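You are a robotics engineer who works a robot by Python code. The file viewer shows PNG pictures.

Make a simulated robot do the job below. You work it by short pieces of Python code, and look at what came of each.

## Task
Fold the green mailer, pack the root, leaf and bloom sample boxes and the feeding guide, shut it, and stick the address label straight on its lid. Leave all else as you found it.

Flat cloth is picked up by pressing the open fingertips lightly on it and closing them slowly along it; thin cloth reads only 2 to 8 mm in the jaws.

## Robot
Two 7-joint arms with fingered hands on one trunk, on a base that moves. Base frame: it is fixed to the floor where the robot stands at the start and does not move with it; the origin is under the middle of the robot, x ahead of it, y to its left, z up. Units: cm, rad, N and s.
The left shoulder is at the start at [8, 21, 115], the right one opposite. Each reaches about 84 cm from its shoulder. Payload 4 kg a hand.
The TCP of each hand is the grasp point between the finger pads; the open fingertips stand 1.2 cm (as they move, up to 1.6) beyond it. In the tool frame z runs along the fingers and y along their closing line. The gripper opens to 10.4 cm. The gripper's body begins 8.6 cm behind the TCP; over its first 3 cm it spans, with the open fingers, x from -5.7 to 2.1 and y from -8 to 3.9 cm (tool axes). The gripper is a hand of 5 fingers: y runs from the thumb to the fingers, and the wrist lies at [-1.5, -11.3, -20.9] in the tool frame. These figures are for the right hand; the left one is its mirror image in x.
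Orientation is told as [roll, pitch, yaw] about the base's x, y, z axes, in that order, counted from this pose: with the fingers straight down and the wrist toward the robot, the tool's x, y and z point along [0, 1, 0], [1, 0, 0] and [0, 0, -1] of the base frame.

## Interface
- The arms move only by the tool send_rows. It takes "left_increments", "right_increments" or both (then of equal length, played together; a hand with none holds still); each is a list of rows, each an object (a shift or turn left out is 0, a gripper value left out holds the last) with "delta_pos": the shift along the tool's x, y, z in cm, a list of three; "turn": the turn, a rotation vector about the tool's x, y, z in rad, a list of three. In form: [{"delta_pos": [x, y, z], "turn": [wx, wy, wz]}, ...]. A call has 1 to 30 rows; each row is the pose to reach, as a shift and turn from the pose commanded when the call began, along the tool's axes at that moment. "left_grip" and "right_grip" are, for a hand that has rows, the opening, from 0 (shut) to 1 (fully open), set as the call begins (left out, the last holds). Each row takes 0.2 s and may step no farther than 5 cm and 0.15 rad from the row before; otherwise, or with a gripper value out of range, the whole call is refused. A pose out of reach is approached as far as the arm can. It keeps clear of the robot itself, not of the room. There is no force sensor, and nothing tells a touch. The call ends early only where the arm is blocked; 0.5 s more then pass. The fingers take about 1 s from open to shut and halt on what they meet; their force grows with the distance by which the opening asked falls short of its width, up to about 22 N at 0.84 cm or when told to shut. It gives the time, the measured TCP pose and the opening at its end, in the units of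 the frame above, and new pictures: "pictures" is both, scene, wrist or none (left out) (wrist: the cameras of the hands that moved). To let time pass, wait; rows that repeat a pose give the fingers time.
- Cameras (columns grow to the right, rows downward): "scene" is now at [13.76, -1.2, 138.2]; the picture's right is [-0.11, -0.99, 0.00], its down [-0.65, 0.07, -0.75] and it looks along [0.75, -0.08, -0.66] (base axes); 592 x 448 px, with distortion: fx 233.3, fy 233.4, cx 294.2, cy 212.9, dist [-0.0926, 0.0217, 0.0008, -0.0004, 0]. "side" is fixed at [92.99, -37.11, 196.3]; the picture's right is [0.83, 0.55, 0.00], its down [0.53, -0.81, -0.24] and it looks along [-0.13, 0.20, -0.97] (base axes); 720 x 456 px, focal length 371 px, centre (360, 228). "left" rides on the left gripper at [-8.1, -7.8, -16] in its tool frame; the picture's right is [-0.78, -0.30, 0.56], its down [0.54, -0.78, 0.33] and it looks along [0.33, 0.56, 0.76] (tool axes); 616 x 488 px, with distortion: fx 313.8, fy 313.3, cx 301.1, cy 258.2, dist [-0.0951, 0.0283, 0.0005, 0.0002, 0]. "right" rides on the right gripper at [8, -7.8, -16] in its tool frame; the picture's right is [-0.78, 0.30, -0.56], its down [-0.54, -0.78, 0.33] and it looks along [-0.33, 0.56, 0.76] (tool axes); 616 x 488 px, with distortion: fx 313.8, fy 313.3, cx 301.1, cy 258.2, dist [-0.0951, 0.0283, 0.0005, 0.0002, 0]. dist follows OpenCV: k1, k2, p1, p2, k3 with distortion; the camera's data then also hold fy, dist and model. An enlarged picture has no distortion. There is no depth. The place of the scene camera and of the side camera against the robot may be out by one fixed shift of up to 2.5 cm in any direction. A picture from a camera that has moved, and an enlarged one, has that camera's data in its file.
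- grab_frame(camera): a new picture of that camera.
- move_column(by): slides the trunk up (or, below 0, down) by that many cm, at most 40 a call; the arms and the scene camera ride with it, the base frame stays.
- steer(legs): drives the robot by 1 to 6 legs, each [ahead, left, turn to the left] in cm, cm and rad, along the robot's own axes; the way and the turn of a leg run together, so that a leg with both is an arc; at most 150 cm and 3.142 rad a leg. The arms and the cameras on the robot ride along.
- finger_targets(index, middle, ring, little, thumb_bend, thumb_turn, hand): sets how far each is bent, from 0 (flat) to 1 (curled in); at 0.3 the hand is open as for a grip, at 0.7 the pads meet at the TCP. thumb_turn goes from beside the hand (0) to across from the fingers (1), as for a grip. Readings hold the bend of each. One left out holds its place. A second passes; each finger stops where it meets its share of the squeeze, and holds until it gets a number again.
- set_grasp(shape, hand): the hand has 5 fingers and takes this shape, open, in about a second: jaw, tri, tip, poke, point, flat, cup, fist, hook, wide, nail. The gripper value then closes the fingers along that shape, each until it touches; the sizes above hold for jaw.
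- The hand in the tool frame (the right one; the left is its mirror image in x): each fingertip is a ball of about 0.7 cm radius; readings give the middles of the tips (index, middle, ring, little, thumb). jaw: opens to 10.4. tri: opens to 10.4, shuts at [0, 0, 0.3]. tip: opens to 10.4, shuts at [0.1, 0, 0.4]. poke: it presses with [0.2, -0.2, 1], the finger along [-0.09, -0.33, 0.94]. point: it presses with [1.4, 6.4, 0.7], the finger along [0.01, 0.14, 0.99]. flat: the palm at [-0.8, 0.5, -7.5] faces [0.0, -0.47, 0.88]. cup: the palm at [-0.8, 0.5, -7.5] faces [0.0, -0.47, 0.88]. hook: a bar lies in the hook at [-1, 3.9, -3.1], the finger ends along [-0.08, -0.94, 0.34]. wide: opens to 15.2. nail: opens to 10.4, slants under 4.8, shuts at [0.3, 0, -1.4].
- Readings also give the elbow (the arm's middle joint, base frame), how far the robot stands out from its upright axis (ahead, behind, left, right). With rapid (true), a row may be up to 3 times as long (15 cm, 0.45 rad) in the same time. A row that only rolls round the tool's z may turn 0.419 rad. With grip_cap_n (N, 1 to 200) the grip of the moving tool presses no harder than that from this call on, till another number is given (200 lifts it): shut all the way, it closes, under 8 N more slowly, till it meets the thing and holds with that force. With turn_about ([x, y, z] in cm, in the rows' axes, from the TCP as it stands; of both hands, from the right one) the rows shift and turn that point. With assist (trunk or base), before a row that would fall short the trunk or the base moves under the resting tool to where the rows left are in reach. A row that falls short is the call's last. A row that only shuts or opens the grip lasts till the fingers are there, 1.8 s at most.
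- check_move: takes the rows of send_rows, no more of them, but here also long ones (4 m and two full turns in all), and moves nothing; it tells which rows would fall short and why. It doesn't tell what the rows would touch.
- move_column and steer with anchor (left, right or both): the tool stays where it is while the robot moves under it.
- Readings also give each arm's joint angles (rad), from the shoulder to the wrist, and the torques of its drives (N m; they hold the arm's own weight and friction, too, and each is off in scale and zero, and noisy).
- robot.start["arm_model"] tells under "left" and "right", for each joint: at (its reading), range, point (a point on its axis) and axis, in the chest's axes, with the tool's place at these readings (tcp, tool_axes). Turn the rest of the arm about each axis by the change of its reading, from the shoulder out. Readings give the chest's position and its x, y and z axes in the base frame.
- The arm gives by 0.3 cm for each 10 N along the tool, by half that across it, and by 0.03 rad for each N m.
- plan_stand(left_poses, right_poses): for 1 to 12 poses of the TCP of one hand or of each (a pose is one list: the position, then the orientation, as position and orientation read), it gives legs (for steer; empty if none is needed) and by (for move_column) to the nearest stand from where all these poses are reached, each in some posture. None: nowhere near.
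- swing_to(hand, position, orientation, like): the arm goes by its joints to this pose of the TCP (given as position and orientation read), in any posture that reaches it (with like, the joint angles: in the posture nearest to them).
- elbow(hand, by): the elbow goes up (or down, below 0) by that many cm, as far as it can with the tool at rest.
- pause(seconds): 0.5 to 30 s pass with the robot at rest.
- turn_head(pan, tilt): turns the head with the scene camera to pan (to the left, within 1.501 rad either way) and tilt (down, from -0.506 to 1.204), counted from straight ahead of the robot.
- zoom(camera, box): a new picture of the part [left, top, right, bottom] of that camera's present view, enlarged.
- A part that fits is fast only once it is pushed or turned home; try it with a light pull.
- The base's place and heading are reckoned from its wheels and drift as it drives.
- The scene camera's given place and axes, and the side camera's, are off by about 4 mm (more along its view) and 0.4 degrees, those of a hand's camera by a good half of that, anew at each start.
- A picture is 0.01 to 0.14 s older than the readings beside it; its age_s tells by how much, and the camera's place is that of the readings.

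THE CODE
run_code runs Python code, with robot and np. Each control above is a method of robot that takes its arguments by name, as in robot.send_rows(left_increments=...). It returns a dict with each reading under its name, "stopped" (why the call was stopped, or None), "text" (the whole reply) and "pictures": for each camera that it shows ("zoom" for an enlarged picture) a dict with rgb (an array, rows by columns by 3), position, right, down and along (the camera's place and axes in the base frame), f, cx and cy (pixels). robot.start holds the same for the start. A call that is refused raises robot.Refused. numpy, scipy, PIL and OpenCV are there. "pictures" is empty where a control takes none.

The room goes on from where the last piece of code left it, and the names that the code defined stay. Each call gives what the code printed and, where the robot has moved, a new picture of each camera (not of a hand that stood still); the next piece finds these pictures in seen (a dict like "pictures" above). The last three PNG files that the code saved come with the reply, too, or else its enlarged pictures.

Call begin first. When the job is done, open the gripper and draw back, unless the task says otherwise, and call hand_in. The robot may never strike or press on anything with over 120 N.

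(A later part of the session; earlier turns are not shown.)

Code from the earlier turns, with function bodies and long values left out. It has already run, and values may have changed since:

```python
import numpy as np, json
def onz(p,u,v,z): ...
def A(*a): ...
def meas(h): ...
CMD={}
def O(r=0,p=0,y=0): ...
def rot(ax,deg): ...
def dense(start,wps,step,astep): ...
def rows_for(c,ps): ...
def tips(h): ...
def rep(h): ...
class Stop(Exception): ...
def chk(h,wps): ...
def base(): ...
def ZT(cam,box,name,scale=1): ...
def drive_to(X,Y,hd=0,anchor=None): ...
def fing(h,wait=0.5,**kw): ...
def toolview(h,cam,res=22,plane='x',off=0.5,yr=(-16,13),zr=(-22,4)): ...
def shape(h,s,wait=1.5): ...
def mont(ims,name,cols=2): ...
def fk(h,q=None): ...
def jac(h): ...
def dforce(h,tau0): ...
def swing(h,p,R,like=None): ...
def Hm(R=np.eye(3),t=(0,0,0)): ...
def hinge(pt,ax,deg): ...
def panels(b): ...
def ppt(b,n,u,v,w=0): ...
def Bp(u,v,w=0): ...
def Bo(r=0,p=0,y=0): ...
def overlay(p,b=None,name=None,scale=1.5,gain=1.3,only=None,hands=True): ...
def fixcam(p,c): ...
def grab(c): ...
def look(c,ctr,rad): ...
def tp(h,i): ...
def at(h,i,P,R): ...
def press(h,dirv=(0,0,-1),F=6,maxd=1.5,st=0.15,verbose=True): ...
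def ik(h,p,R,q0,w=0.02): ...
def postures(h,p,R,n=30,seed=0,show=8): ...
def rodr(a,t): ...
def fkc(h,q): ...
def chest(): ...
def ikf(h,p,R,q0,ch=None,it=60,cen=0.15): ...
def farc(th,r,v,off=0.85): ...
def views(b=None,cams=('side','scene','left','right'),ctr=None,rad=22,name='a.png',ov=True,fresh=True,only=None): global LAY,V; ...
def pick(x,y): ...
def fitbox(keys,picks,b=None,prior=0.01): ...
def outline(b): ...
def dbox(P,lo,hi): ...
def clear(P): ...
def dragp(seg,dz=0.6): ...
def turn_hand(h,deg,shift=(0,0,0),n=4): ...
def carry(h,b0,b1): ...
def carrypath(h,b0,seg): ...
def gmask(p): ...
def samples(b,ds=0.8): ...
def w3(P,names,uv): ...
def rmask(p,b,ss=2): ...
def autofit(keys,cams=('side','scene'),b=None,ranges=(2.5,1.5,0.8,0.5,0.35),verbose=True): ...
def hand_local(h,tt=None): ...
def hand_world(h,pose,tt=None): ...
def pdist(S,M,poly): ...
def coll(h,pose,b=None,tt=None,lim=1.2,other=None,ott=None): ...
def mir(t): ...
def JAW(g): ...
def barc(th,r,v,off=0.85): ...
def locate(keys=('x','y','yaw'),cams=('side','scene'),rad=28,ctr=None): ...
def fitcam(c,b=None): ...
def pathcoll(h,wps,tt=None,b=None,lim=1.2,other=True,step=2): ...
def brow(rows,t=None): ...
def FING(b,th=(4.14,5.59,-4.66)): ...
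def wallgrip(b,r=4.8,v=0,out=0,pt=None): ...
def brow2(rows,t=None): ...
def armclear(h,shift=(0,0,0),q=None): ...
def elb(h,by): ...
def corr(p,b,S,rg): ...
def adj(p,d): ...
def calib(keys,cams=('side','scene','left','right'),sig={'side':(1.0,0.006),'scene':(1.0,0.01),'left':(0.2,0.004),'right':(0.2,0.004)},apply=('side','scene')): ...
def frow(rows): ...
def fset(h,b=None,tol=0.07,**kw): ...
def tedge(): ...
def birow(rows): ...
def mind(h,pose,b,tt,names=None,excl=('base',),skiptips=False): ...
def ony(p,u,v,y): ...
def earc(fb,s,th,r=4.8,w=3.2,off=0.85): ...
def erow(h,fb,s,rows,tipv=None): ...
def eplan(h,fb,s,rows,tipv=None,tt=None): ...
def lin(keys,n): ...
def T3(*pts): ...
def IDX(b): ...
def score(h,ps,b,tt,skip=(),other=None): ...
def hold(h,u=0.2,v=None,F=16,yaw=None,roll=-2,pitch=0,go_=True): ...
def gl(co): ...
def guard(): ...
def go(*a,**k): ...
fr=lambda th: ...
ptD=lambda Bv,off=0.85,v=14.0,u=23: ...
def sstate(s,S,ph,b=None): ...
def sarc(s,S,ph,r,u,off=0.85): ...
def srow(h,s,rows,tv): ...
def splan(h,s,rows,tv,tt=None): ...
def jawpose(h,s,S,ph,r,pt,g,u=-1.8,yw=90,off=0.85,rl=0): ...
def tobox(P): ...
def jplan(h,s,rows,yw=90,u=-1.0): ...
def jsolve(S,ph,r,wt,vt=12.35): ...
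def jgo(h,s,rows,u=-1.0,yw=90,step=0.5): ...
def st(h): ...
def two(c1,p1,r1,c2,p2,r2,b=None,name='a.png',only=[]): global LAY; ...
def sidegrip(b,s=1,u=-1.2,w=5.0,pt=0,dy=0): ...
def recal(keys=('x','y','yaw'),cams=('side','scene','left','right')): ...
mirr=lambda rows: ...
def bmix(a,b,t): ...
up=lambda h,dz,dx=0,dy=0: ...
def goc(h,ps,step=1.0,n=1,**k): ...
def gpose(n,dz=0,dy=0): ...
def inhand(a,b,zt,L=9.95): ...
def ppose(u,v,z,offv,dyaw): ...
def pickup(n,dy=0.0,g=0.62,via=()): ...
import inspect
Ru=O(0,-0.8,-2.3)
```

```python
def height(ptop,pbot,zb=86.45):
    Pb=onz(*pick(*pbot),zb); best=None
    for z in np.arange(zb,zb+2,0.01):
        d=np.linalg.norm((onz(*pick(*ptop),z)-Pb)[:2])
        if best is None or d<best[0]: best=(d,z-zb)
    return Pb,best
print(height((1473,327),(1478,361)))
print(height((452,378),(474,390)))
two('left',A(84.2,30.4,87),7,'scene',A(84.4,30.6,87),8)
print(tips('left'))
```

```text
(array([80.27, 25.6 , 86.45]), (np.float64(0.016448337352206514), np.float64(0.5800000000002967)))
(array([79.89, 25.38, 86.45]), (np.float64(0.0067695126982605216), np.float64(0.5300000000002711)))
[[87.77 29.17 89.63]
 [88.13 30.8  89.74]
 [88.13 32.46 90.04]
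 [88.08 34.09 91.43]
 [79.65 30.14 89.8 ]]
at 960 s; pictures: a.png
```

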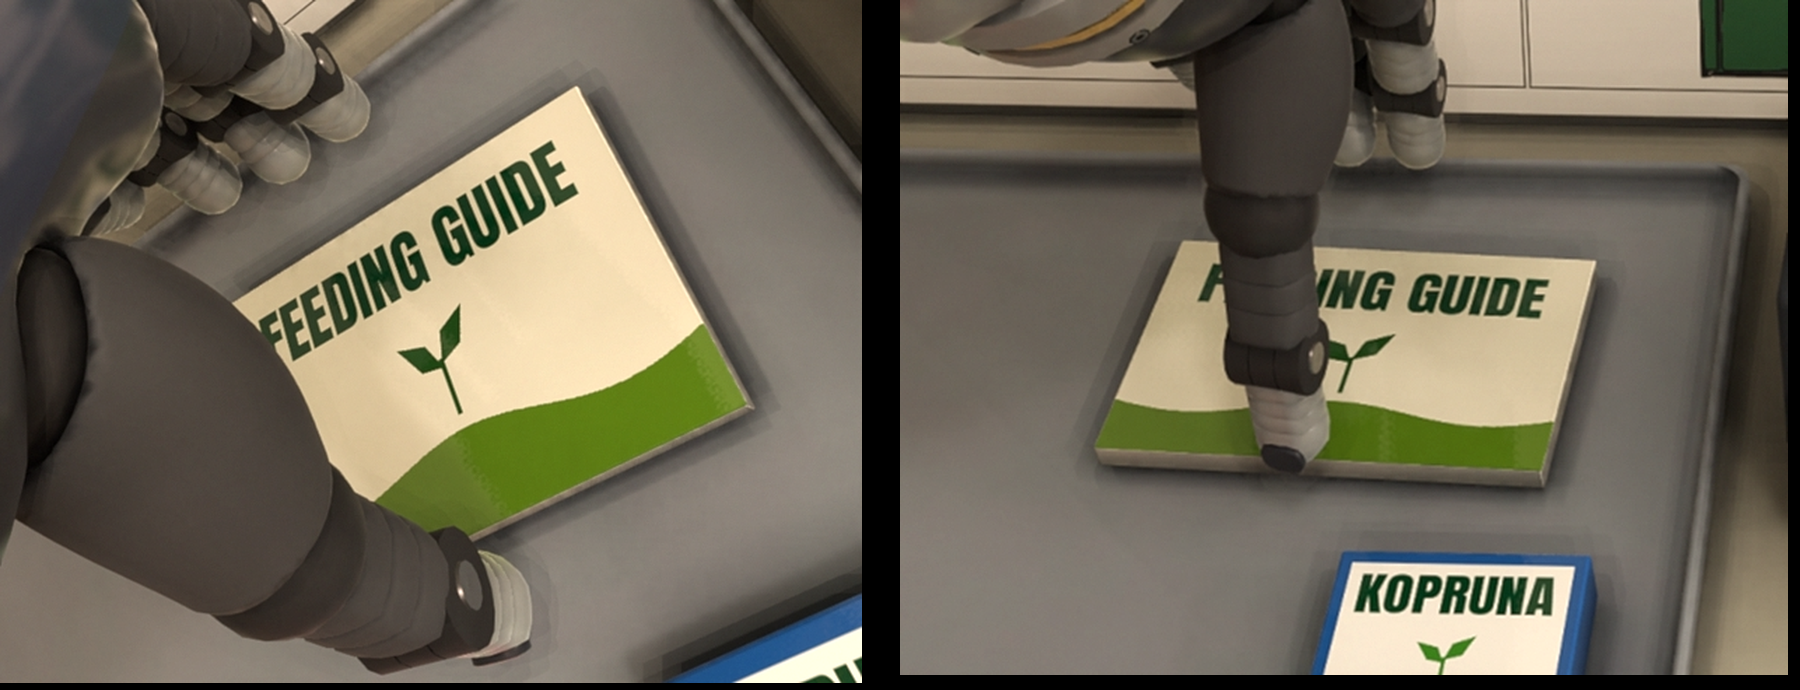

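```python
cs=[onz(*pick(*px),87.0) for px in [(576,87),(747,405),(236,298),(475,533)]]; print(cs)
c_far=np.interp(30.3,[cs[0][1],cs[2][1]],[cs[0][0],cs[2][0]]); c_near=np.interp(30.3,[cs[1][1],cs[3][1]],[cs[1][0],cs[3][0]])
xc=(c_far+c_near)/2; yw=-np.degrees(np.arctan2(cs[2][0]-cs[0][0],cs[2][1]-cs[0][1])); print(xc,yw,c_far-c_near)
Ru=O(0,-0.3,yw)
go(left=(A(xc,30.0,88.6),Ru),lg=0.79,step=1.0)
goc('left',(A(xc,30.0,87.85),Ru))
press('left',F=2.5,maxd=0.8,st=0.12)
print(tips('left'))
go(left=CMD['left'],lg=0.0,cap=3)
for i in range(4):
    r=robot.pause(seconds=0.5); print(r.get('left_opening',None), [k for k in r.keys()][:0])
rep('left'); print(tips('left'))
two('left',A(84.2,30.4,87),6,'scene',A(84.4,30.6,87),8)
```

```text
[array([87.15, 24.98, 87.  ]), array([79.87, 25.37, 87.  ]), array([87.75, 34.78, 87.  ]), array([80.19, 31.11, 87.  ])]
83.80668810613415 -3.503988135195389 7.330564147498464
left pos [83.84 29.94 88.59] rpy [ 0.2 -0.6 -3.3] err [ 0.03 -0.06 -0.01] aerr 0.4 gap 8.25 elbow [ 56.  57. 107.] q [ 0.69  1.59 -1.48  1.64  1.08 -1.25  0.94]
left at [83.83 30.02 87.81] want [83.81 30.   87.85]
left press [(0.12, 3.4)] tips z [87.34 87.4  87.81 89.18 87.4 ]
[[88.53 29.15 87.34]
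 [88.61 30.83 87.4 ]
 [88.83 32.38 87.81]
 [88.84 33.97 89.18]
 [78.94 30.31 87.4 ]]
left pos [83.79 29.98 87.76] rpy [ 0.2 -0.6 -3.3] err [-0.02 -0.02  0.03] aerr 0.4 gap 6.79 elbow [ 56.  57. 106.] q [ 0.7   1.57 -1.5   1.64  1.05 -1.23  0.95]
None []
None []
None []
None []
left pos [83.79 29.98 87.76] rpy [ 0.2 -0.6 -3.3] err [-0.02 -0.02  0.03] aerr 0.4 gap 6.79 elbow [ 56.  57. 106.] q [ 0.7   1.57 -1.5   1.64  1.05 -1.23  0.95]
[[87.72 29.13 87.42]
 [87.86 30.86 87.41]
 [87.57 32.51 87.78]
 [87.82 34.03 89.04]
 [79.61 30.14 87.42]]
at 966 s; pictures: scene, left, side, a.png
```

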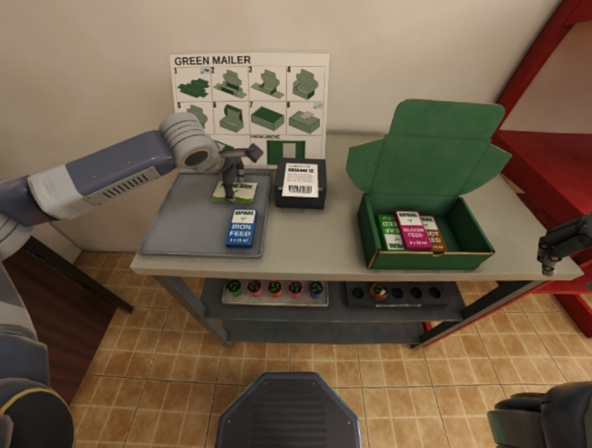

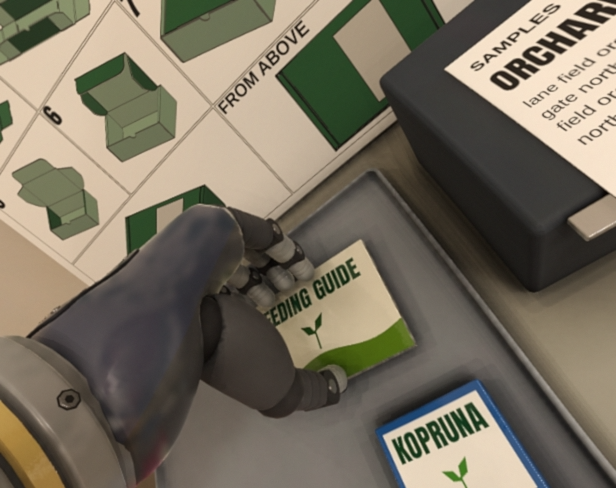

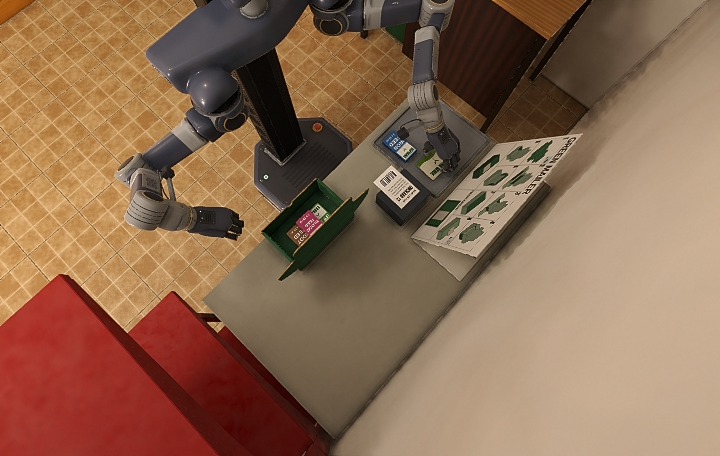

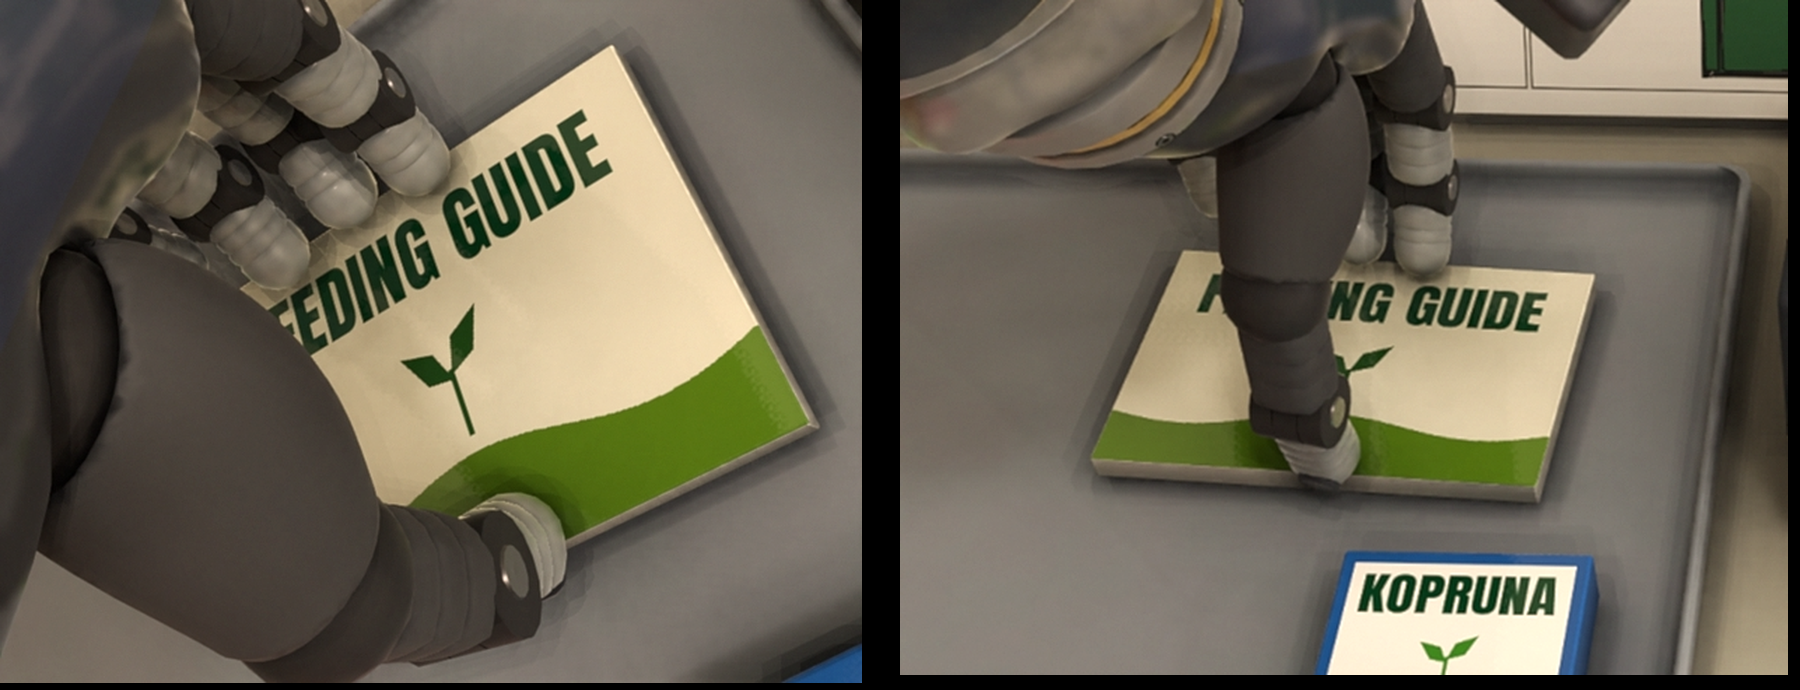

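```python
go(left=CMD['left'],lg=0.79); robot.pause(seconds=0.6)
pc=CMD['left'][0].copy(); pc[0]-=0.15; pc[2]=87.3
go(left=(pc,Ru),step=0.3)
print(tips('left'))
go(left=CMD['left'],lg=0.0,cap=3); robot.pause(seconds=1.5)
rep('left'); print(tips('left'))
go(left=up('left',-0.2),step=0.1); robot.pause(seconds=0.5)
rep('left'); print(tips('left'))
two('left',A(84.2,30.4,87),6,'scene',A(83,30.6,87),6)
```

```text
left pos [83.79 29.88 87.88] rpy [ 0.2 -0.5 -3.3] err [-0.02 -0.12  0.15] aerr 0.4 gap 8.26 elbow [ 56.  57. 106.] q [ 0.69  1.57 -1.5   1.64  1.06 -1.23  0.95]
left pos [83.73 30.   87.89] rpy [ 0.1 -0.2 -3.4] err [ 0.07 -0.    0.59] aerr 0.2 gap 8.27 elbow [ 56.  57. 107.] q [ 0.69  1.57 -1.5   1.63  1.06 -1.24  0.95]
[[88.51 29.09 87.52]
 [88.6  30.84 87.49]
 [88.73 32.43 87.95]
 [88.58 33.88 89.36]
 [78.76 30.29 87.56]]
left pos [83.66 29.91 87.72] rpy [ 0.2  0.1 -3.5] err [ 0.   -0.09  0.42] aerr 0.5 gap 5.78 elbow [ 56.  58. 107.] q [ 0.69  1.57 -1.5   1.63  1.06 -1.24  0.94]
left pos [83.66 29.91 87.72] rpy [ 0.2  0.1 -3.5] err [ 0.   -0.09  0.42] aerr 0.5 gap 5.78 elbow [ 56.  58. 107.] q [ 0.69  1.57 -1.5   1.63  1.06 -1.24  0.94]
[[86.29 29.16 87.35]
 [86.59 30.86 87.33]
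 [86.2  32.42 87.75]
 [88.2  33.84 89.04]
 [78.81 30.29 87.53]]
left pos [83.65 29.93 87.71] rpy [ 0.2  0.1 -3.6] err [-0.01 -0.07  0.61] aerr 0.4 gap 5.87 elbow [ 56.  57. 107.] q [ 0.69  1.57 -1.5   1.63  1.06 -1.24  0.94]
left pos [83.65 29.93 87.71] rpy [ 0.2  0.1 -3.6] err [-0.01 -0.07  0.61] aerr 0.4 gap 5.87 elbow [ 56.  57. 107.] q [ 0.69  1.57 -1.5   1.63  1.06 -1.24  0.94]
[[86.18 29.11 87.32]
 [86.36 30.83 87.31]
 [86.06 32.53 87.64]
 [88.19 33.85 89.03]
 [78.72 30.2  87.39]]
at 973 s; pictures: scene, side, a.png
```

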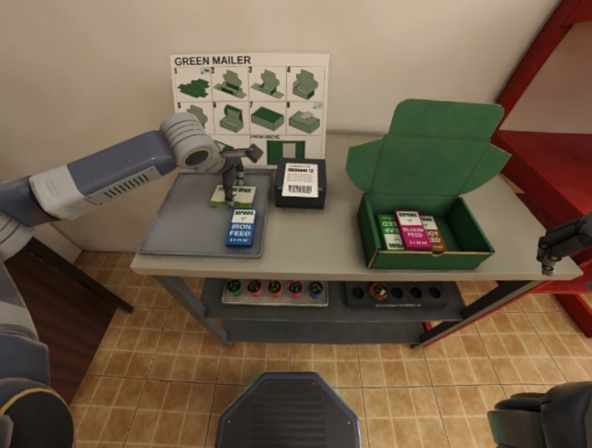

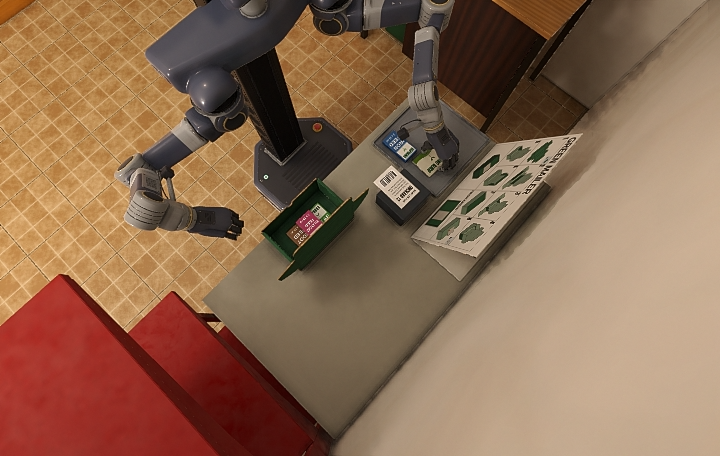

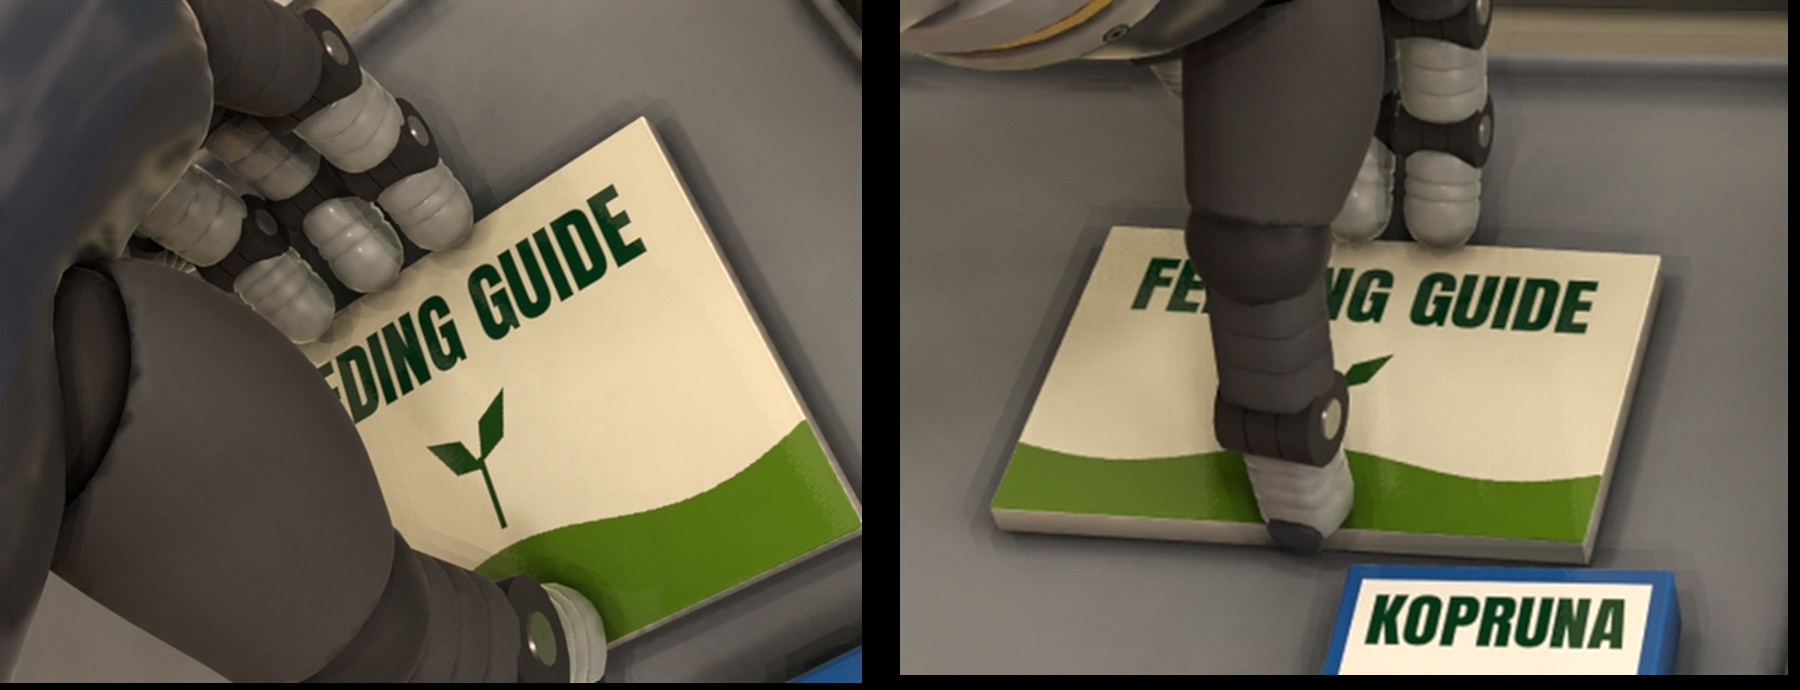

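```python
print([onz(*pick(*px),87.0) for px in [(643,117),(860,520),(330,330)]])
go(left=up('left',0.6),step=0.3); rep('left'); print(tips('left'))
go(left=up('left',1.0,dx=0.5),step=0.5); robot.pause(seconds=0.5); rep('left'); print(tips('left'))
two('left',A(83,30.4,88),7,'scene',A(83,30.6,87),7)
```

```text
[array([85.37, 25.04, 87.  ]), array([78.19, 25.47, 87.  ]), array([85.57, 32.37, 87.  ])]
left pos [83.54 30.06 88.04] rpy [ 0.2 -0.1 -3.5] err [-0.12  0.06  0.34] aerr 0.3 gap 5.72 elbow [ 56.  57. 107.] q [ 0.7   1.57 -1.49  1.64  1.06 -1.24  0.95]
left pos [83.54 30.06 88.04] rpy [ 0.2 -0.1 -3.5] err [-0.12  0.06  0.34] aerr 0.3 gap 5.72 elbow [ 56.  57. 107.] q [ 0.7   1.57 -1.49  1.64  1.06 -1.24  0.95]
[[86.   29.35 87.72]
 [86.24 31.02 87.66]
 [85.93 32.54 87.95]
 [88.08 33.99 89.37]
 [78.9  30.39 87.81]]
left pos [84.2  30.01 88.84] rpy [ 0.2 -0.4 -3.3] err [0.04 0.01 0.14] aerr 0.3 gap 3.91 elbow [ 56.  57. 107.] q [ 0.69  1.58 -1.48  1.62  1.07 -1.25  0.93]
left pos [84.2  30.01 88.84] rpy [ 0.2 -0.4 -3.3] err [0.04 0.01 0.14] aerr 0.3 gap 3.91 elbow [ 56.  57. 107.] q [ 0.69  1.58 -1.48  1.62  1.07 -1.25  0.93]
[[86.18 29.27 88.43]
 [86.37 31.   88.47]
 [85.88 32.75 88.75]
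 [88.3  33.99 90.04]
 [80.46 30.26 88.49]]
at 975 s; pictures: scene, left, side, a.png
```

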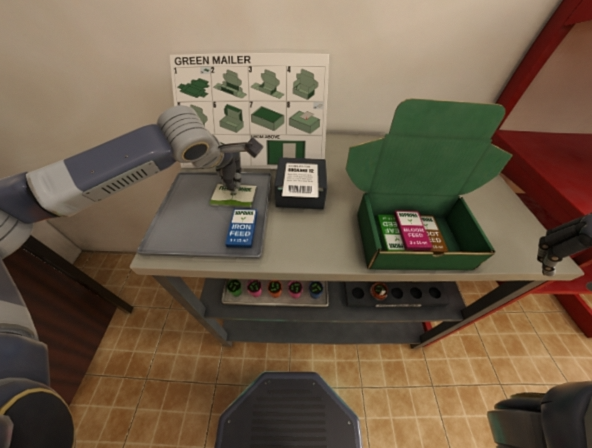

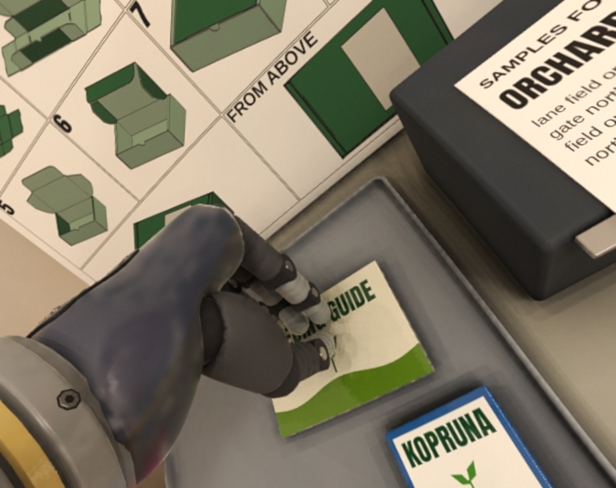

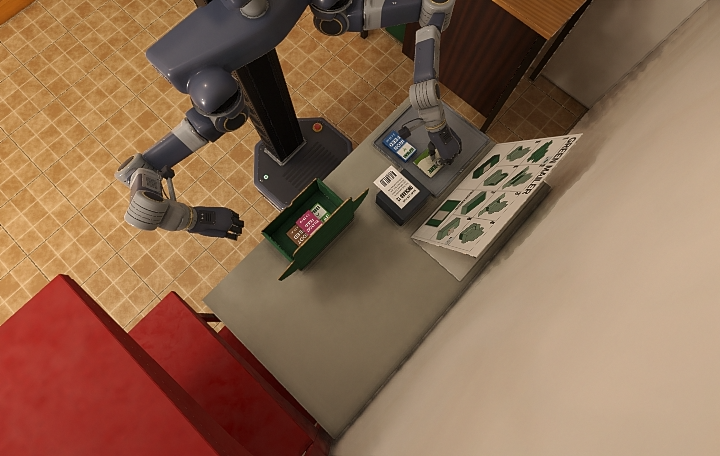

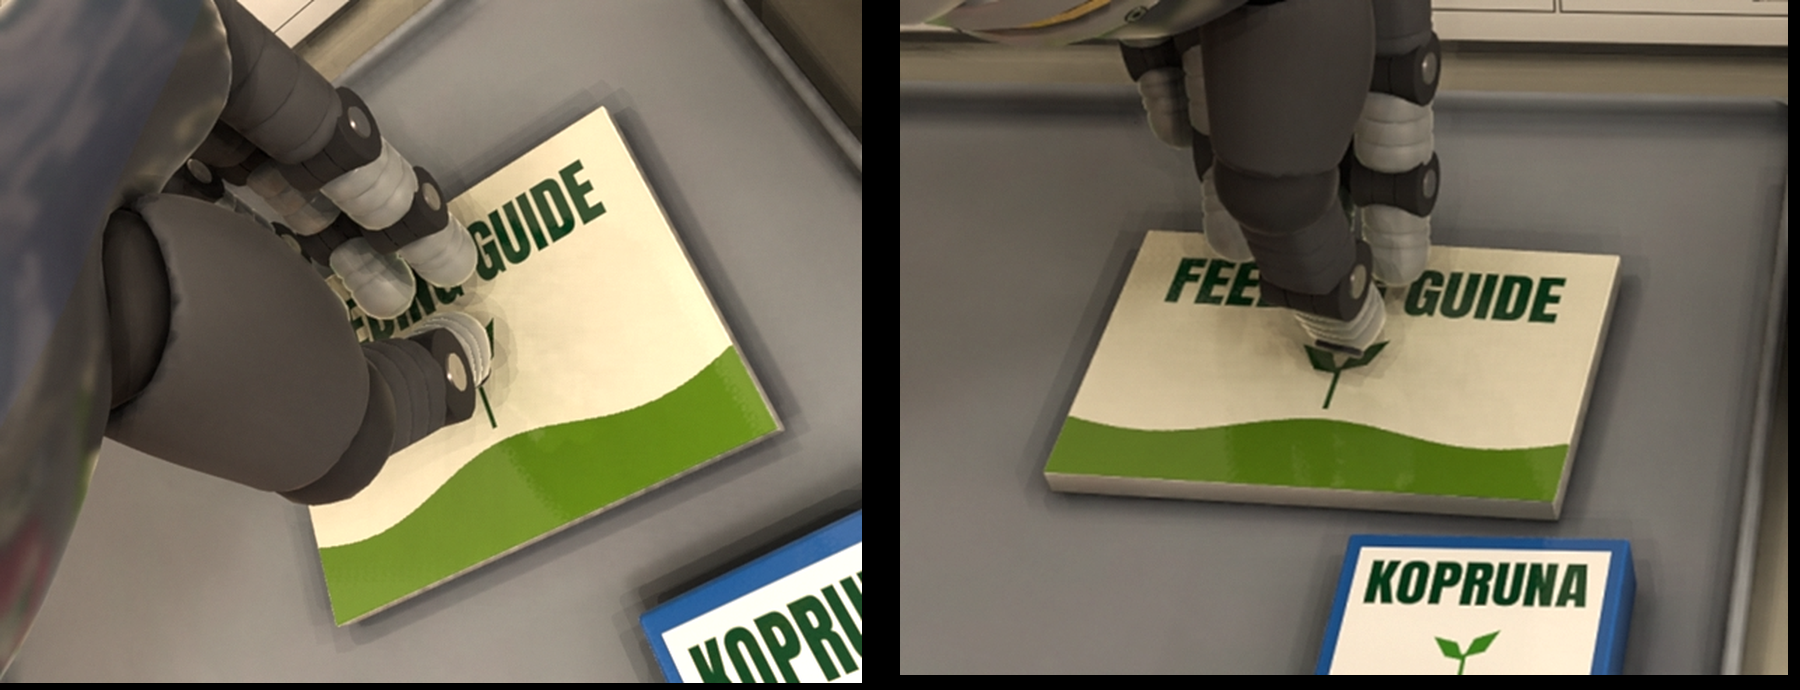

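```python
go(left=up('left',4),lg=0.7,cap=200)
sc=grab('scene'); print({k:sc[k] for k in ('position','along')})
P=A(66,30,106)
cam=A(*onz(*pick(1300,300),138)) ; print(cam)
Rv=rot if False else None
for rpy in [(0,0,-90),(0,35,-90),(35,0,-90),(-35,0,-90),(0,-35,-90)]:
    Rr=O(*rpy); print(rpy,Rr[:,0].round(2),Rr[:,1].round(2),Rr[:,2].round(2))
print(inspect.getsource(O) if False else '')
```

```text
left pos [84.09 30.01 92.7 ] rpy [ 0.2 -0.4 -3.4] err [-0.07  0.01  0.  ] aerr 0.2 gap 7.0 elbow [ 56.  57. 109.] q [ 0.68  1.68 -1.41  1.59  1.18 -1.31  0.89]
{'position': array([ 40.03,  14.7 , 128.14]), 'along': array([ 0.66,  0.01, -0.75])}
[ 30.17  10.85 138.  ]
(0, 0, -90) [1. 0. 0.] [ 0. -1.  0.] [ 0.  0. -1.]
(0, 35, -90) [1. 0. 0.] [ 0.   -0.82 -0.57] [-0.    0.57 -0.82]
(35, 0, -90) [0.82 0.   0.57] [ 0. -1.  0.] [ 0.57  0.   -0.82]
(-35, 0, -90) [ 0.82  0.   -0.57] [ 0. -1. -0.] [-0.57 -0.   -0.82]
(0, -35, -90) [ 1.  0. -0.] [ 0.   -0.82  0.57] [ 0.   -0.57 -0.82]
at 976 s; pictures: scene, left, side
```

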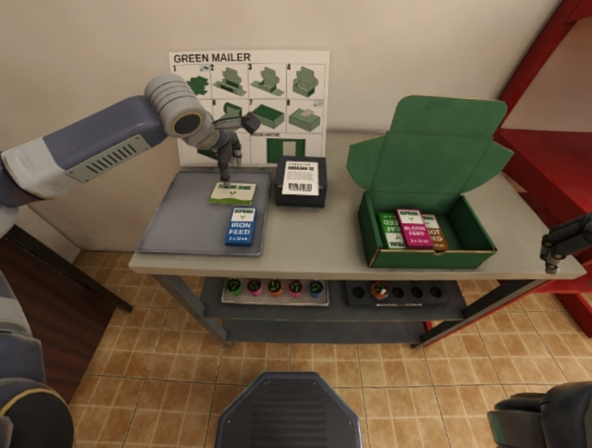

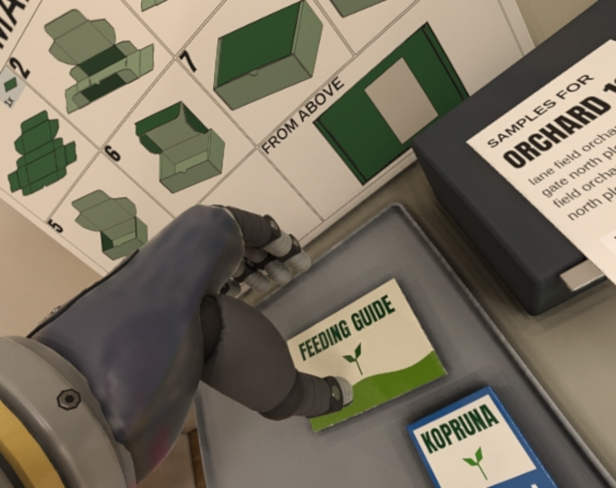

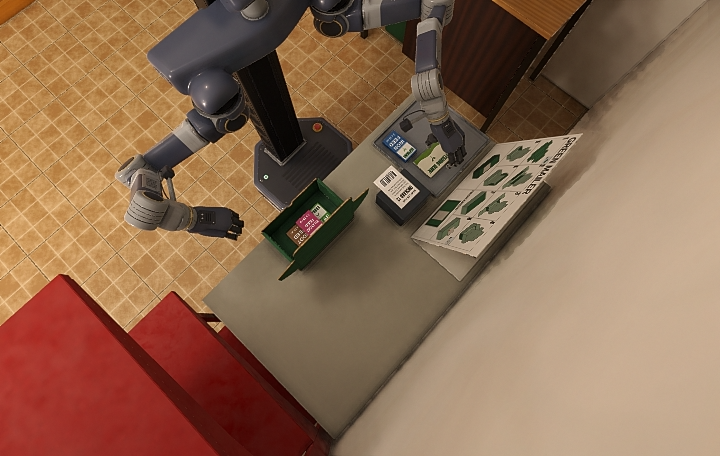

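```python
from PIL import Image
Pv=A(64,19,110); Rv=O(-28,0,-81)
wps=[(A(78,31,101),O(0,0,-20)),(A(70,28,106),O(-10,0,-55)),(Pv,Rv)]
print(chk('left',wps))
go(left=wps,step=3)
ims=[]
def snap():
    p=look('scene',meas('left')[0]+meas('left')[1]@A(0,0,-1.5),6.5); ims.append(p); print(((tips('left')-meas('left')[0])@meas('left')[1]).round(2).tolist()); return p
p=snap(); print(type(p), p['rgb'].shape)
```

```text
every row is in reach
left fingertips at the last pose, as now bent (base frame): [[65.5, 3.3, 110.0], [67.0, 3.3, 109.2], [68.6, 3.2, 108.8], [70.6, 3.0, 109.2], [66.3, 12.0, 109.8]]
left pos [ 64.19  19.13 110.02] rpy [-28.    0.2 -81.1] err [0.19 0.13 0.02] aerr 0.2 gap 7.21 elbow [ 60.  51. 109.] q [ 0.46  1.71 -0.89  1.33  2.22 -1.76 -0.03]
[[-0.6, 4.36, 0.42], [1.05, 4.28, 0.43], [2.69, 4.46, 0.06], [4.27, 4.19, -1.25], [-0.05, -4.38, 0.33]]
<class 'dict'> (450, 592, 3)
at 980 s; pictures: scene, left, side, 1770_zoom.png
```

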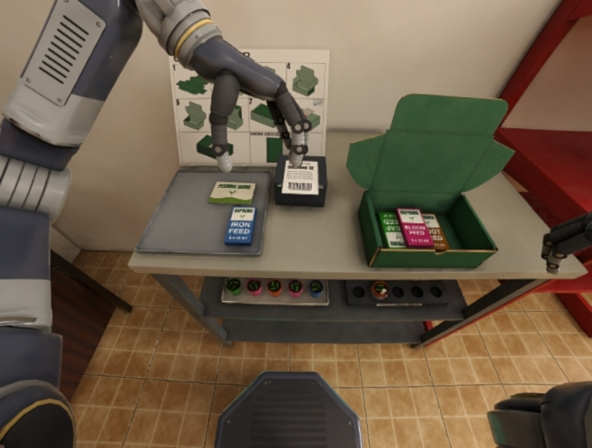

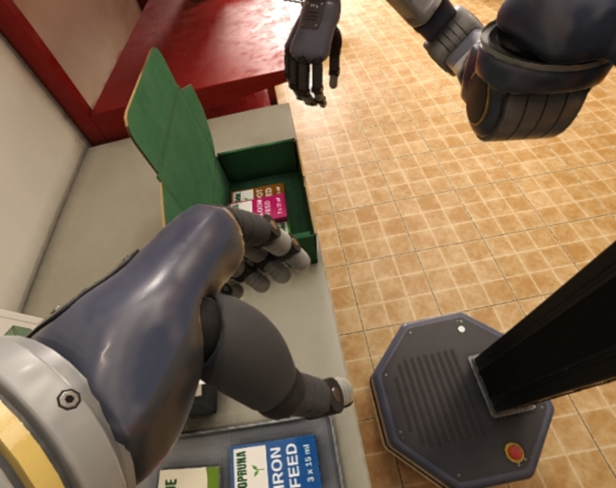

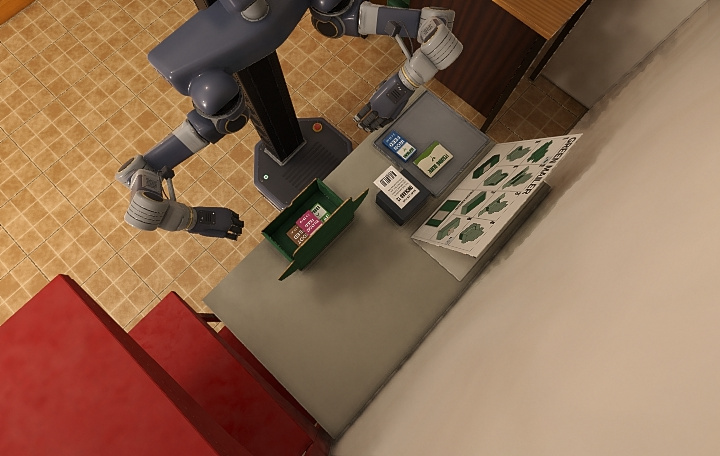

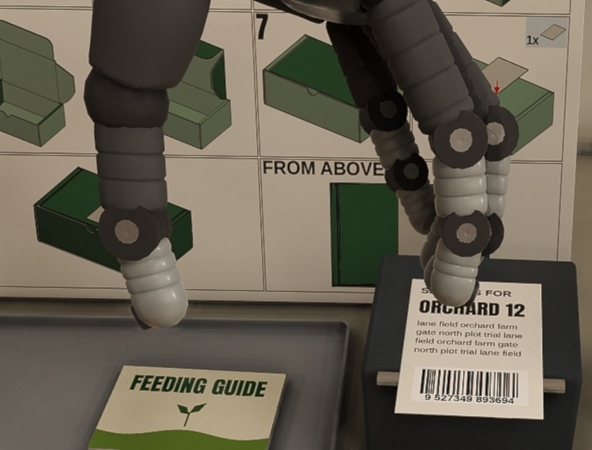

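```python
go(left=(A(62,6,111),O(-36,0,-104)),step=3)
ims=[]
snap()
shape('left','nail')
for g in (0.72,0.55,0.45,0.2):
    go(left=CMD['left'],lg=g,quiet=True); robot.pause(seconds=0.8); rep('left'); snap()
shape('left','tip'); go(left=CMD['left'],lg=0.7,quiet=True); robot.pause(seconds=0.8); rep('left'); snap()
W=Image.new('RGB',(592*3,450*2))
for i,p in enumerate(ims): W.paste(Image.fromarray(p['rgb']),(592*(i%3),450*(i//3)))
W.save('a.png')
```

```text
left pos [ 62.08   6.02 111.07] rpy [ -36.     0.4 -104.2] err [0.08 0.02 0.07] aerr 0.5 gap 7.21 elbow [ 64.  35. 111.] q [-0.12  1.76 -0.98  0.84  2.24 -1.92 -0.23]
[[-0.6, 4.36, 0.42], [1.05, 4.28, 0.43], [2.69, 4.46, 0.06], [4.27, 4.19, -1.25], [-0.05, -4.38, 0.33]]
left pos [ 62.1    6.06 111.06] rpy [ -36.     0.3 -104.2] err [0.1  0.06 0.06] aerr 0.4 gap 7.2 elbow [ 64.  35. 111.] q [-0.11  1.76 -0.98  0.84  2.24 -1.91 -0.23]
[[-0.02, 4.29, 0.38], [0.84, -0.48, -4.65], [2.52, -0.71, -5.49], [3.61, -0.84, -6.23], [-0.06, -4.5, 0.32]]
left pos [ 62.1    6.06 111.07] rpy [ -36.     0.3 -104.2] err [0.1  0.06 0.07] aerr 0.4 gap 5.74 elbow [ 64.  35. 111.] q [-0.11  1.76 -0.98  0.84  2.24 -1.91 -0.23]
[[0.07, 3.55, -0.72], [0.89, -0.25, -4.71], [2.52, -0.71, -5.49], [3.68, -0.85, -6.23], [0.02, -3.76, -0.71]]
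left pos [ 62.1    6.06 111.06] rpy [ -36.     0.3 -104.2] err [0.1  0.06 0.06] aerr 0.4 gap 4.66 elbow [ 64.  35. 111.] q [-0.11  1.76 -0.98  0.84  2.24 -1.91 -0.23]
[[-0.1, 3.01, -1.35], [0.92, -0.39, -4.78], [2.53, -0.67, -5.63], [3.73, -0.79, -6.18], [-0.15, -3.12, -1.54]]
left pos [ 62.1    6.06 111.06] rpy [ -36.     0.3 -104.2] err [0.1  0.06 0.06] aerr 0.4 gap 2.05 elbow [ 64.  35. 111.] q [-0.11  1.76 -0.98  0.84  2.24 -1.91 -0.23]
[[-0.32, 1.67, -1.45], [0.92, -0.39, -4.78], [2.53, -0.67, -5.63], [3.65, -0.81, -6.24], [-0.19, -1.84, -1.54]]
left pos [ 62.1    6.06 111.06] rpy [ -36.     0.3 -104.2] err [0.1  0.06 0.06] aerr 0.4 gap 7.24 elbow [ 64.  35. 111.] q [-0.11  1.76 -0.98  0.84  2.24 -1.91 -0.23]
[[0.03, 4.3, 0.38], [0.92, -0.39, -4.78], [2.47, -0.7, -5.52], [3.61, -0.76, -6.09], [-0.0, -4.57, 0.4]]
at 998 s; pictures: scene, left, side, a.png
```

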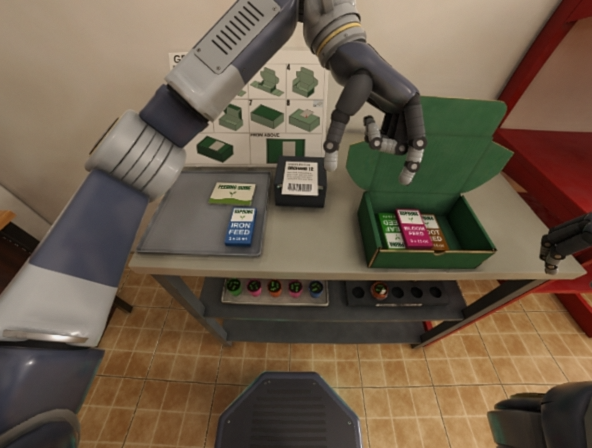

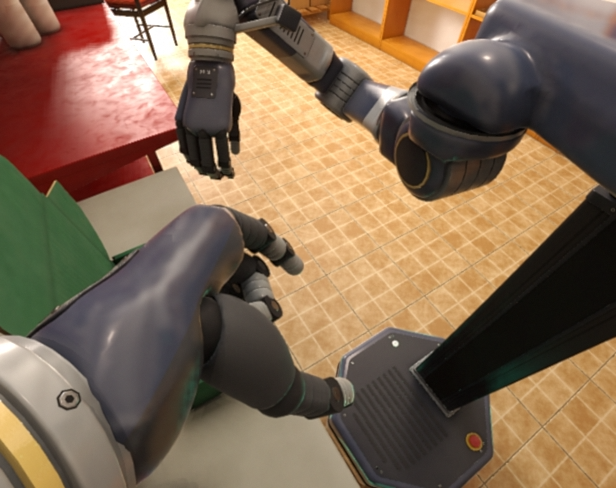

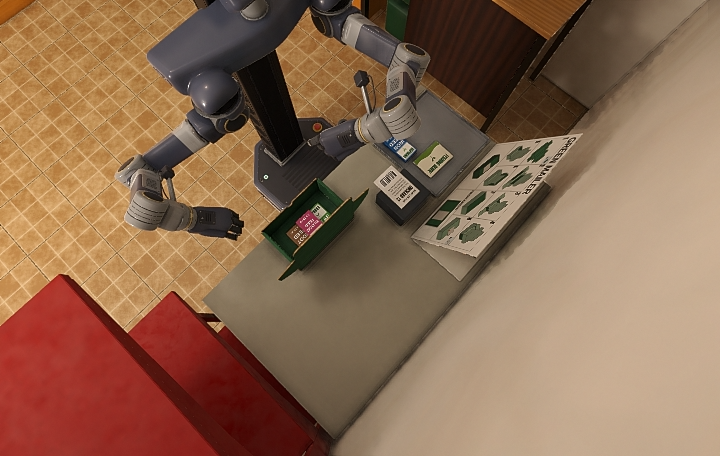

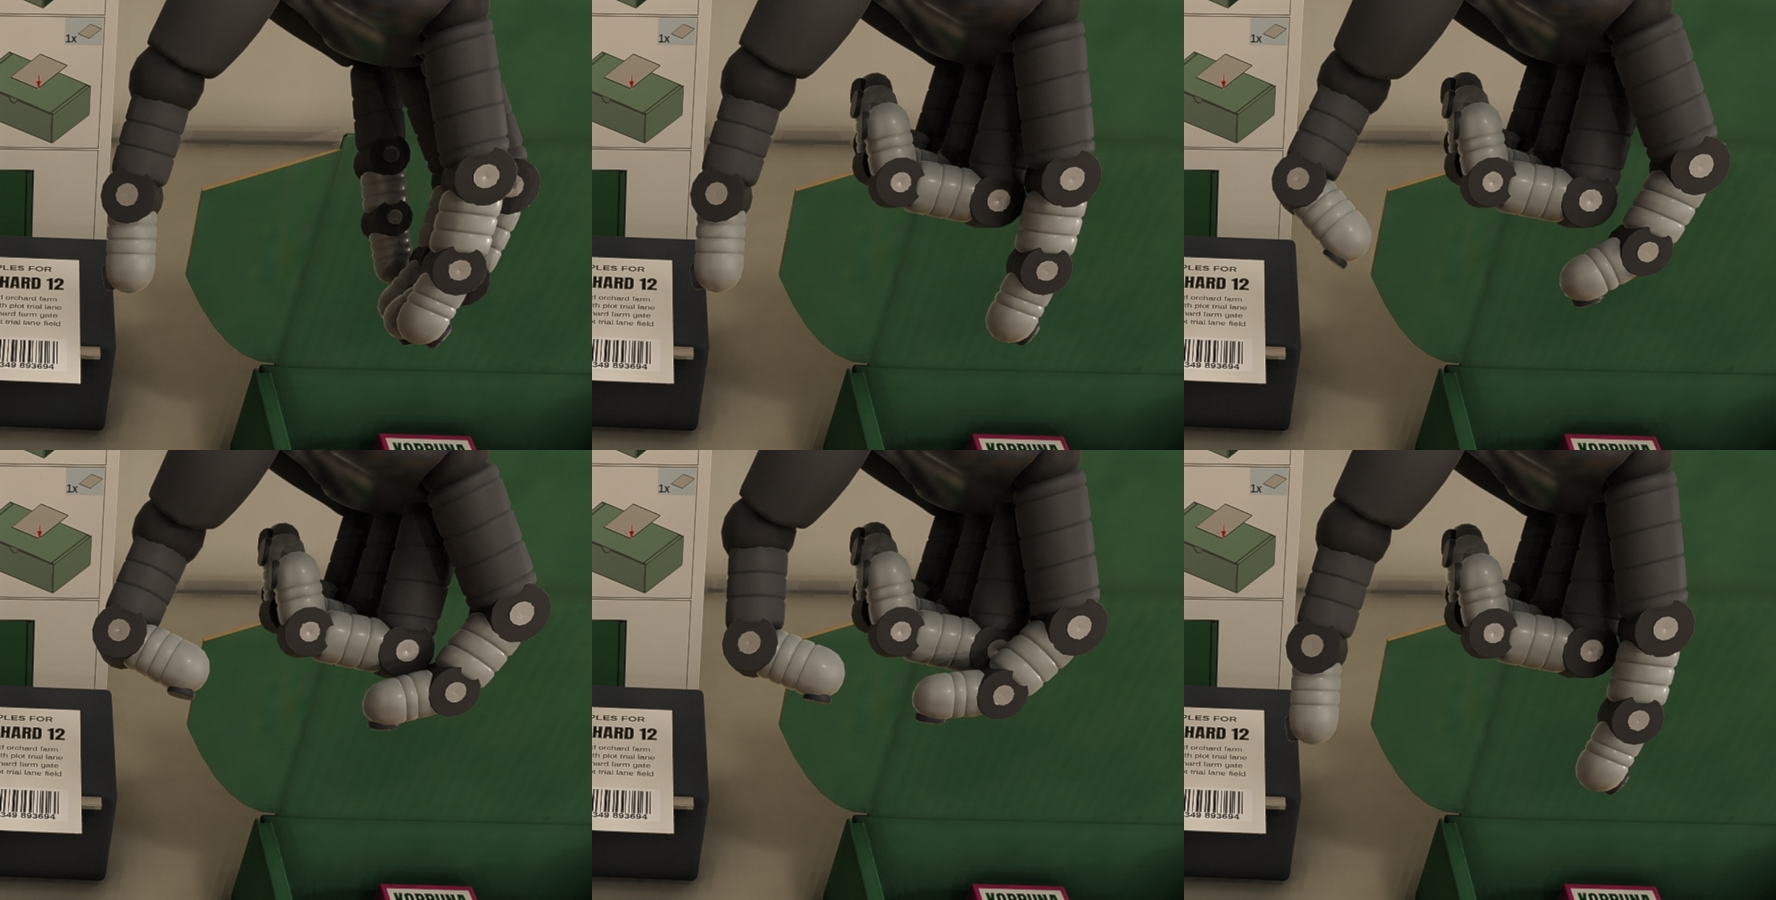

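```python
shape('left','jaw')
Ru=O(0,-0.5,-3.4)
wps=[(A(70,28,106),O(-10,0,-55)),(A(78,31,101),O(0,0,-20)),(A(82.3,30.0,92),Ru)]
go(left=wps,step=3,lg=0.35)
two('left',A(82.3,30.4,87),7,'scene',A(82.4,30.6,87),8)
```

```text
left pos [82.43 30.13 91.98] rpy [ 0.2 -0.6 -3.2] err [ 0.13  0.13 -0.02] aerr 0.3 gap 3.68 elbow [ 56.  58. 107.] q [ 0.7   1.62 -1.36  1.67  1.12 -1.37  0.92]
at 1005 s; pictures: scene, left, side, a.png
```

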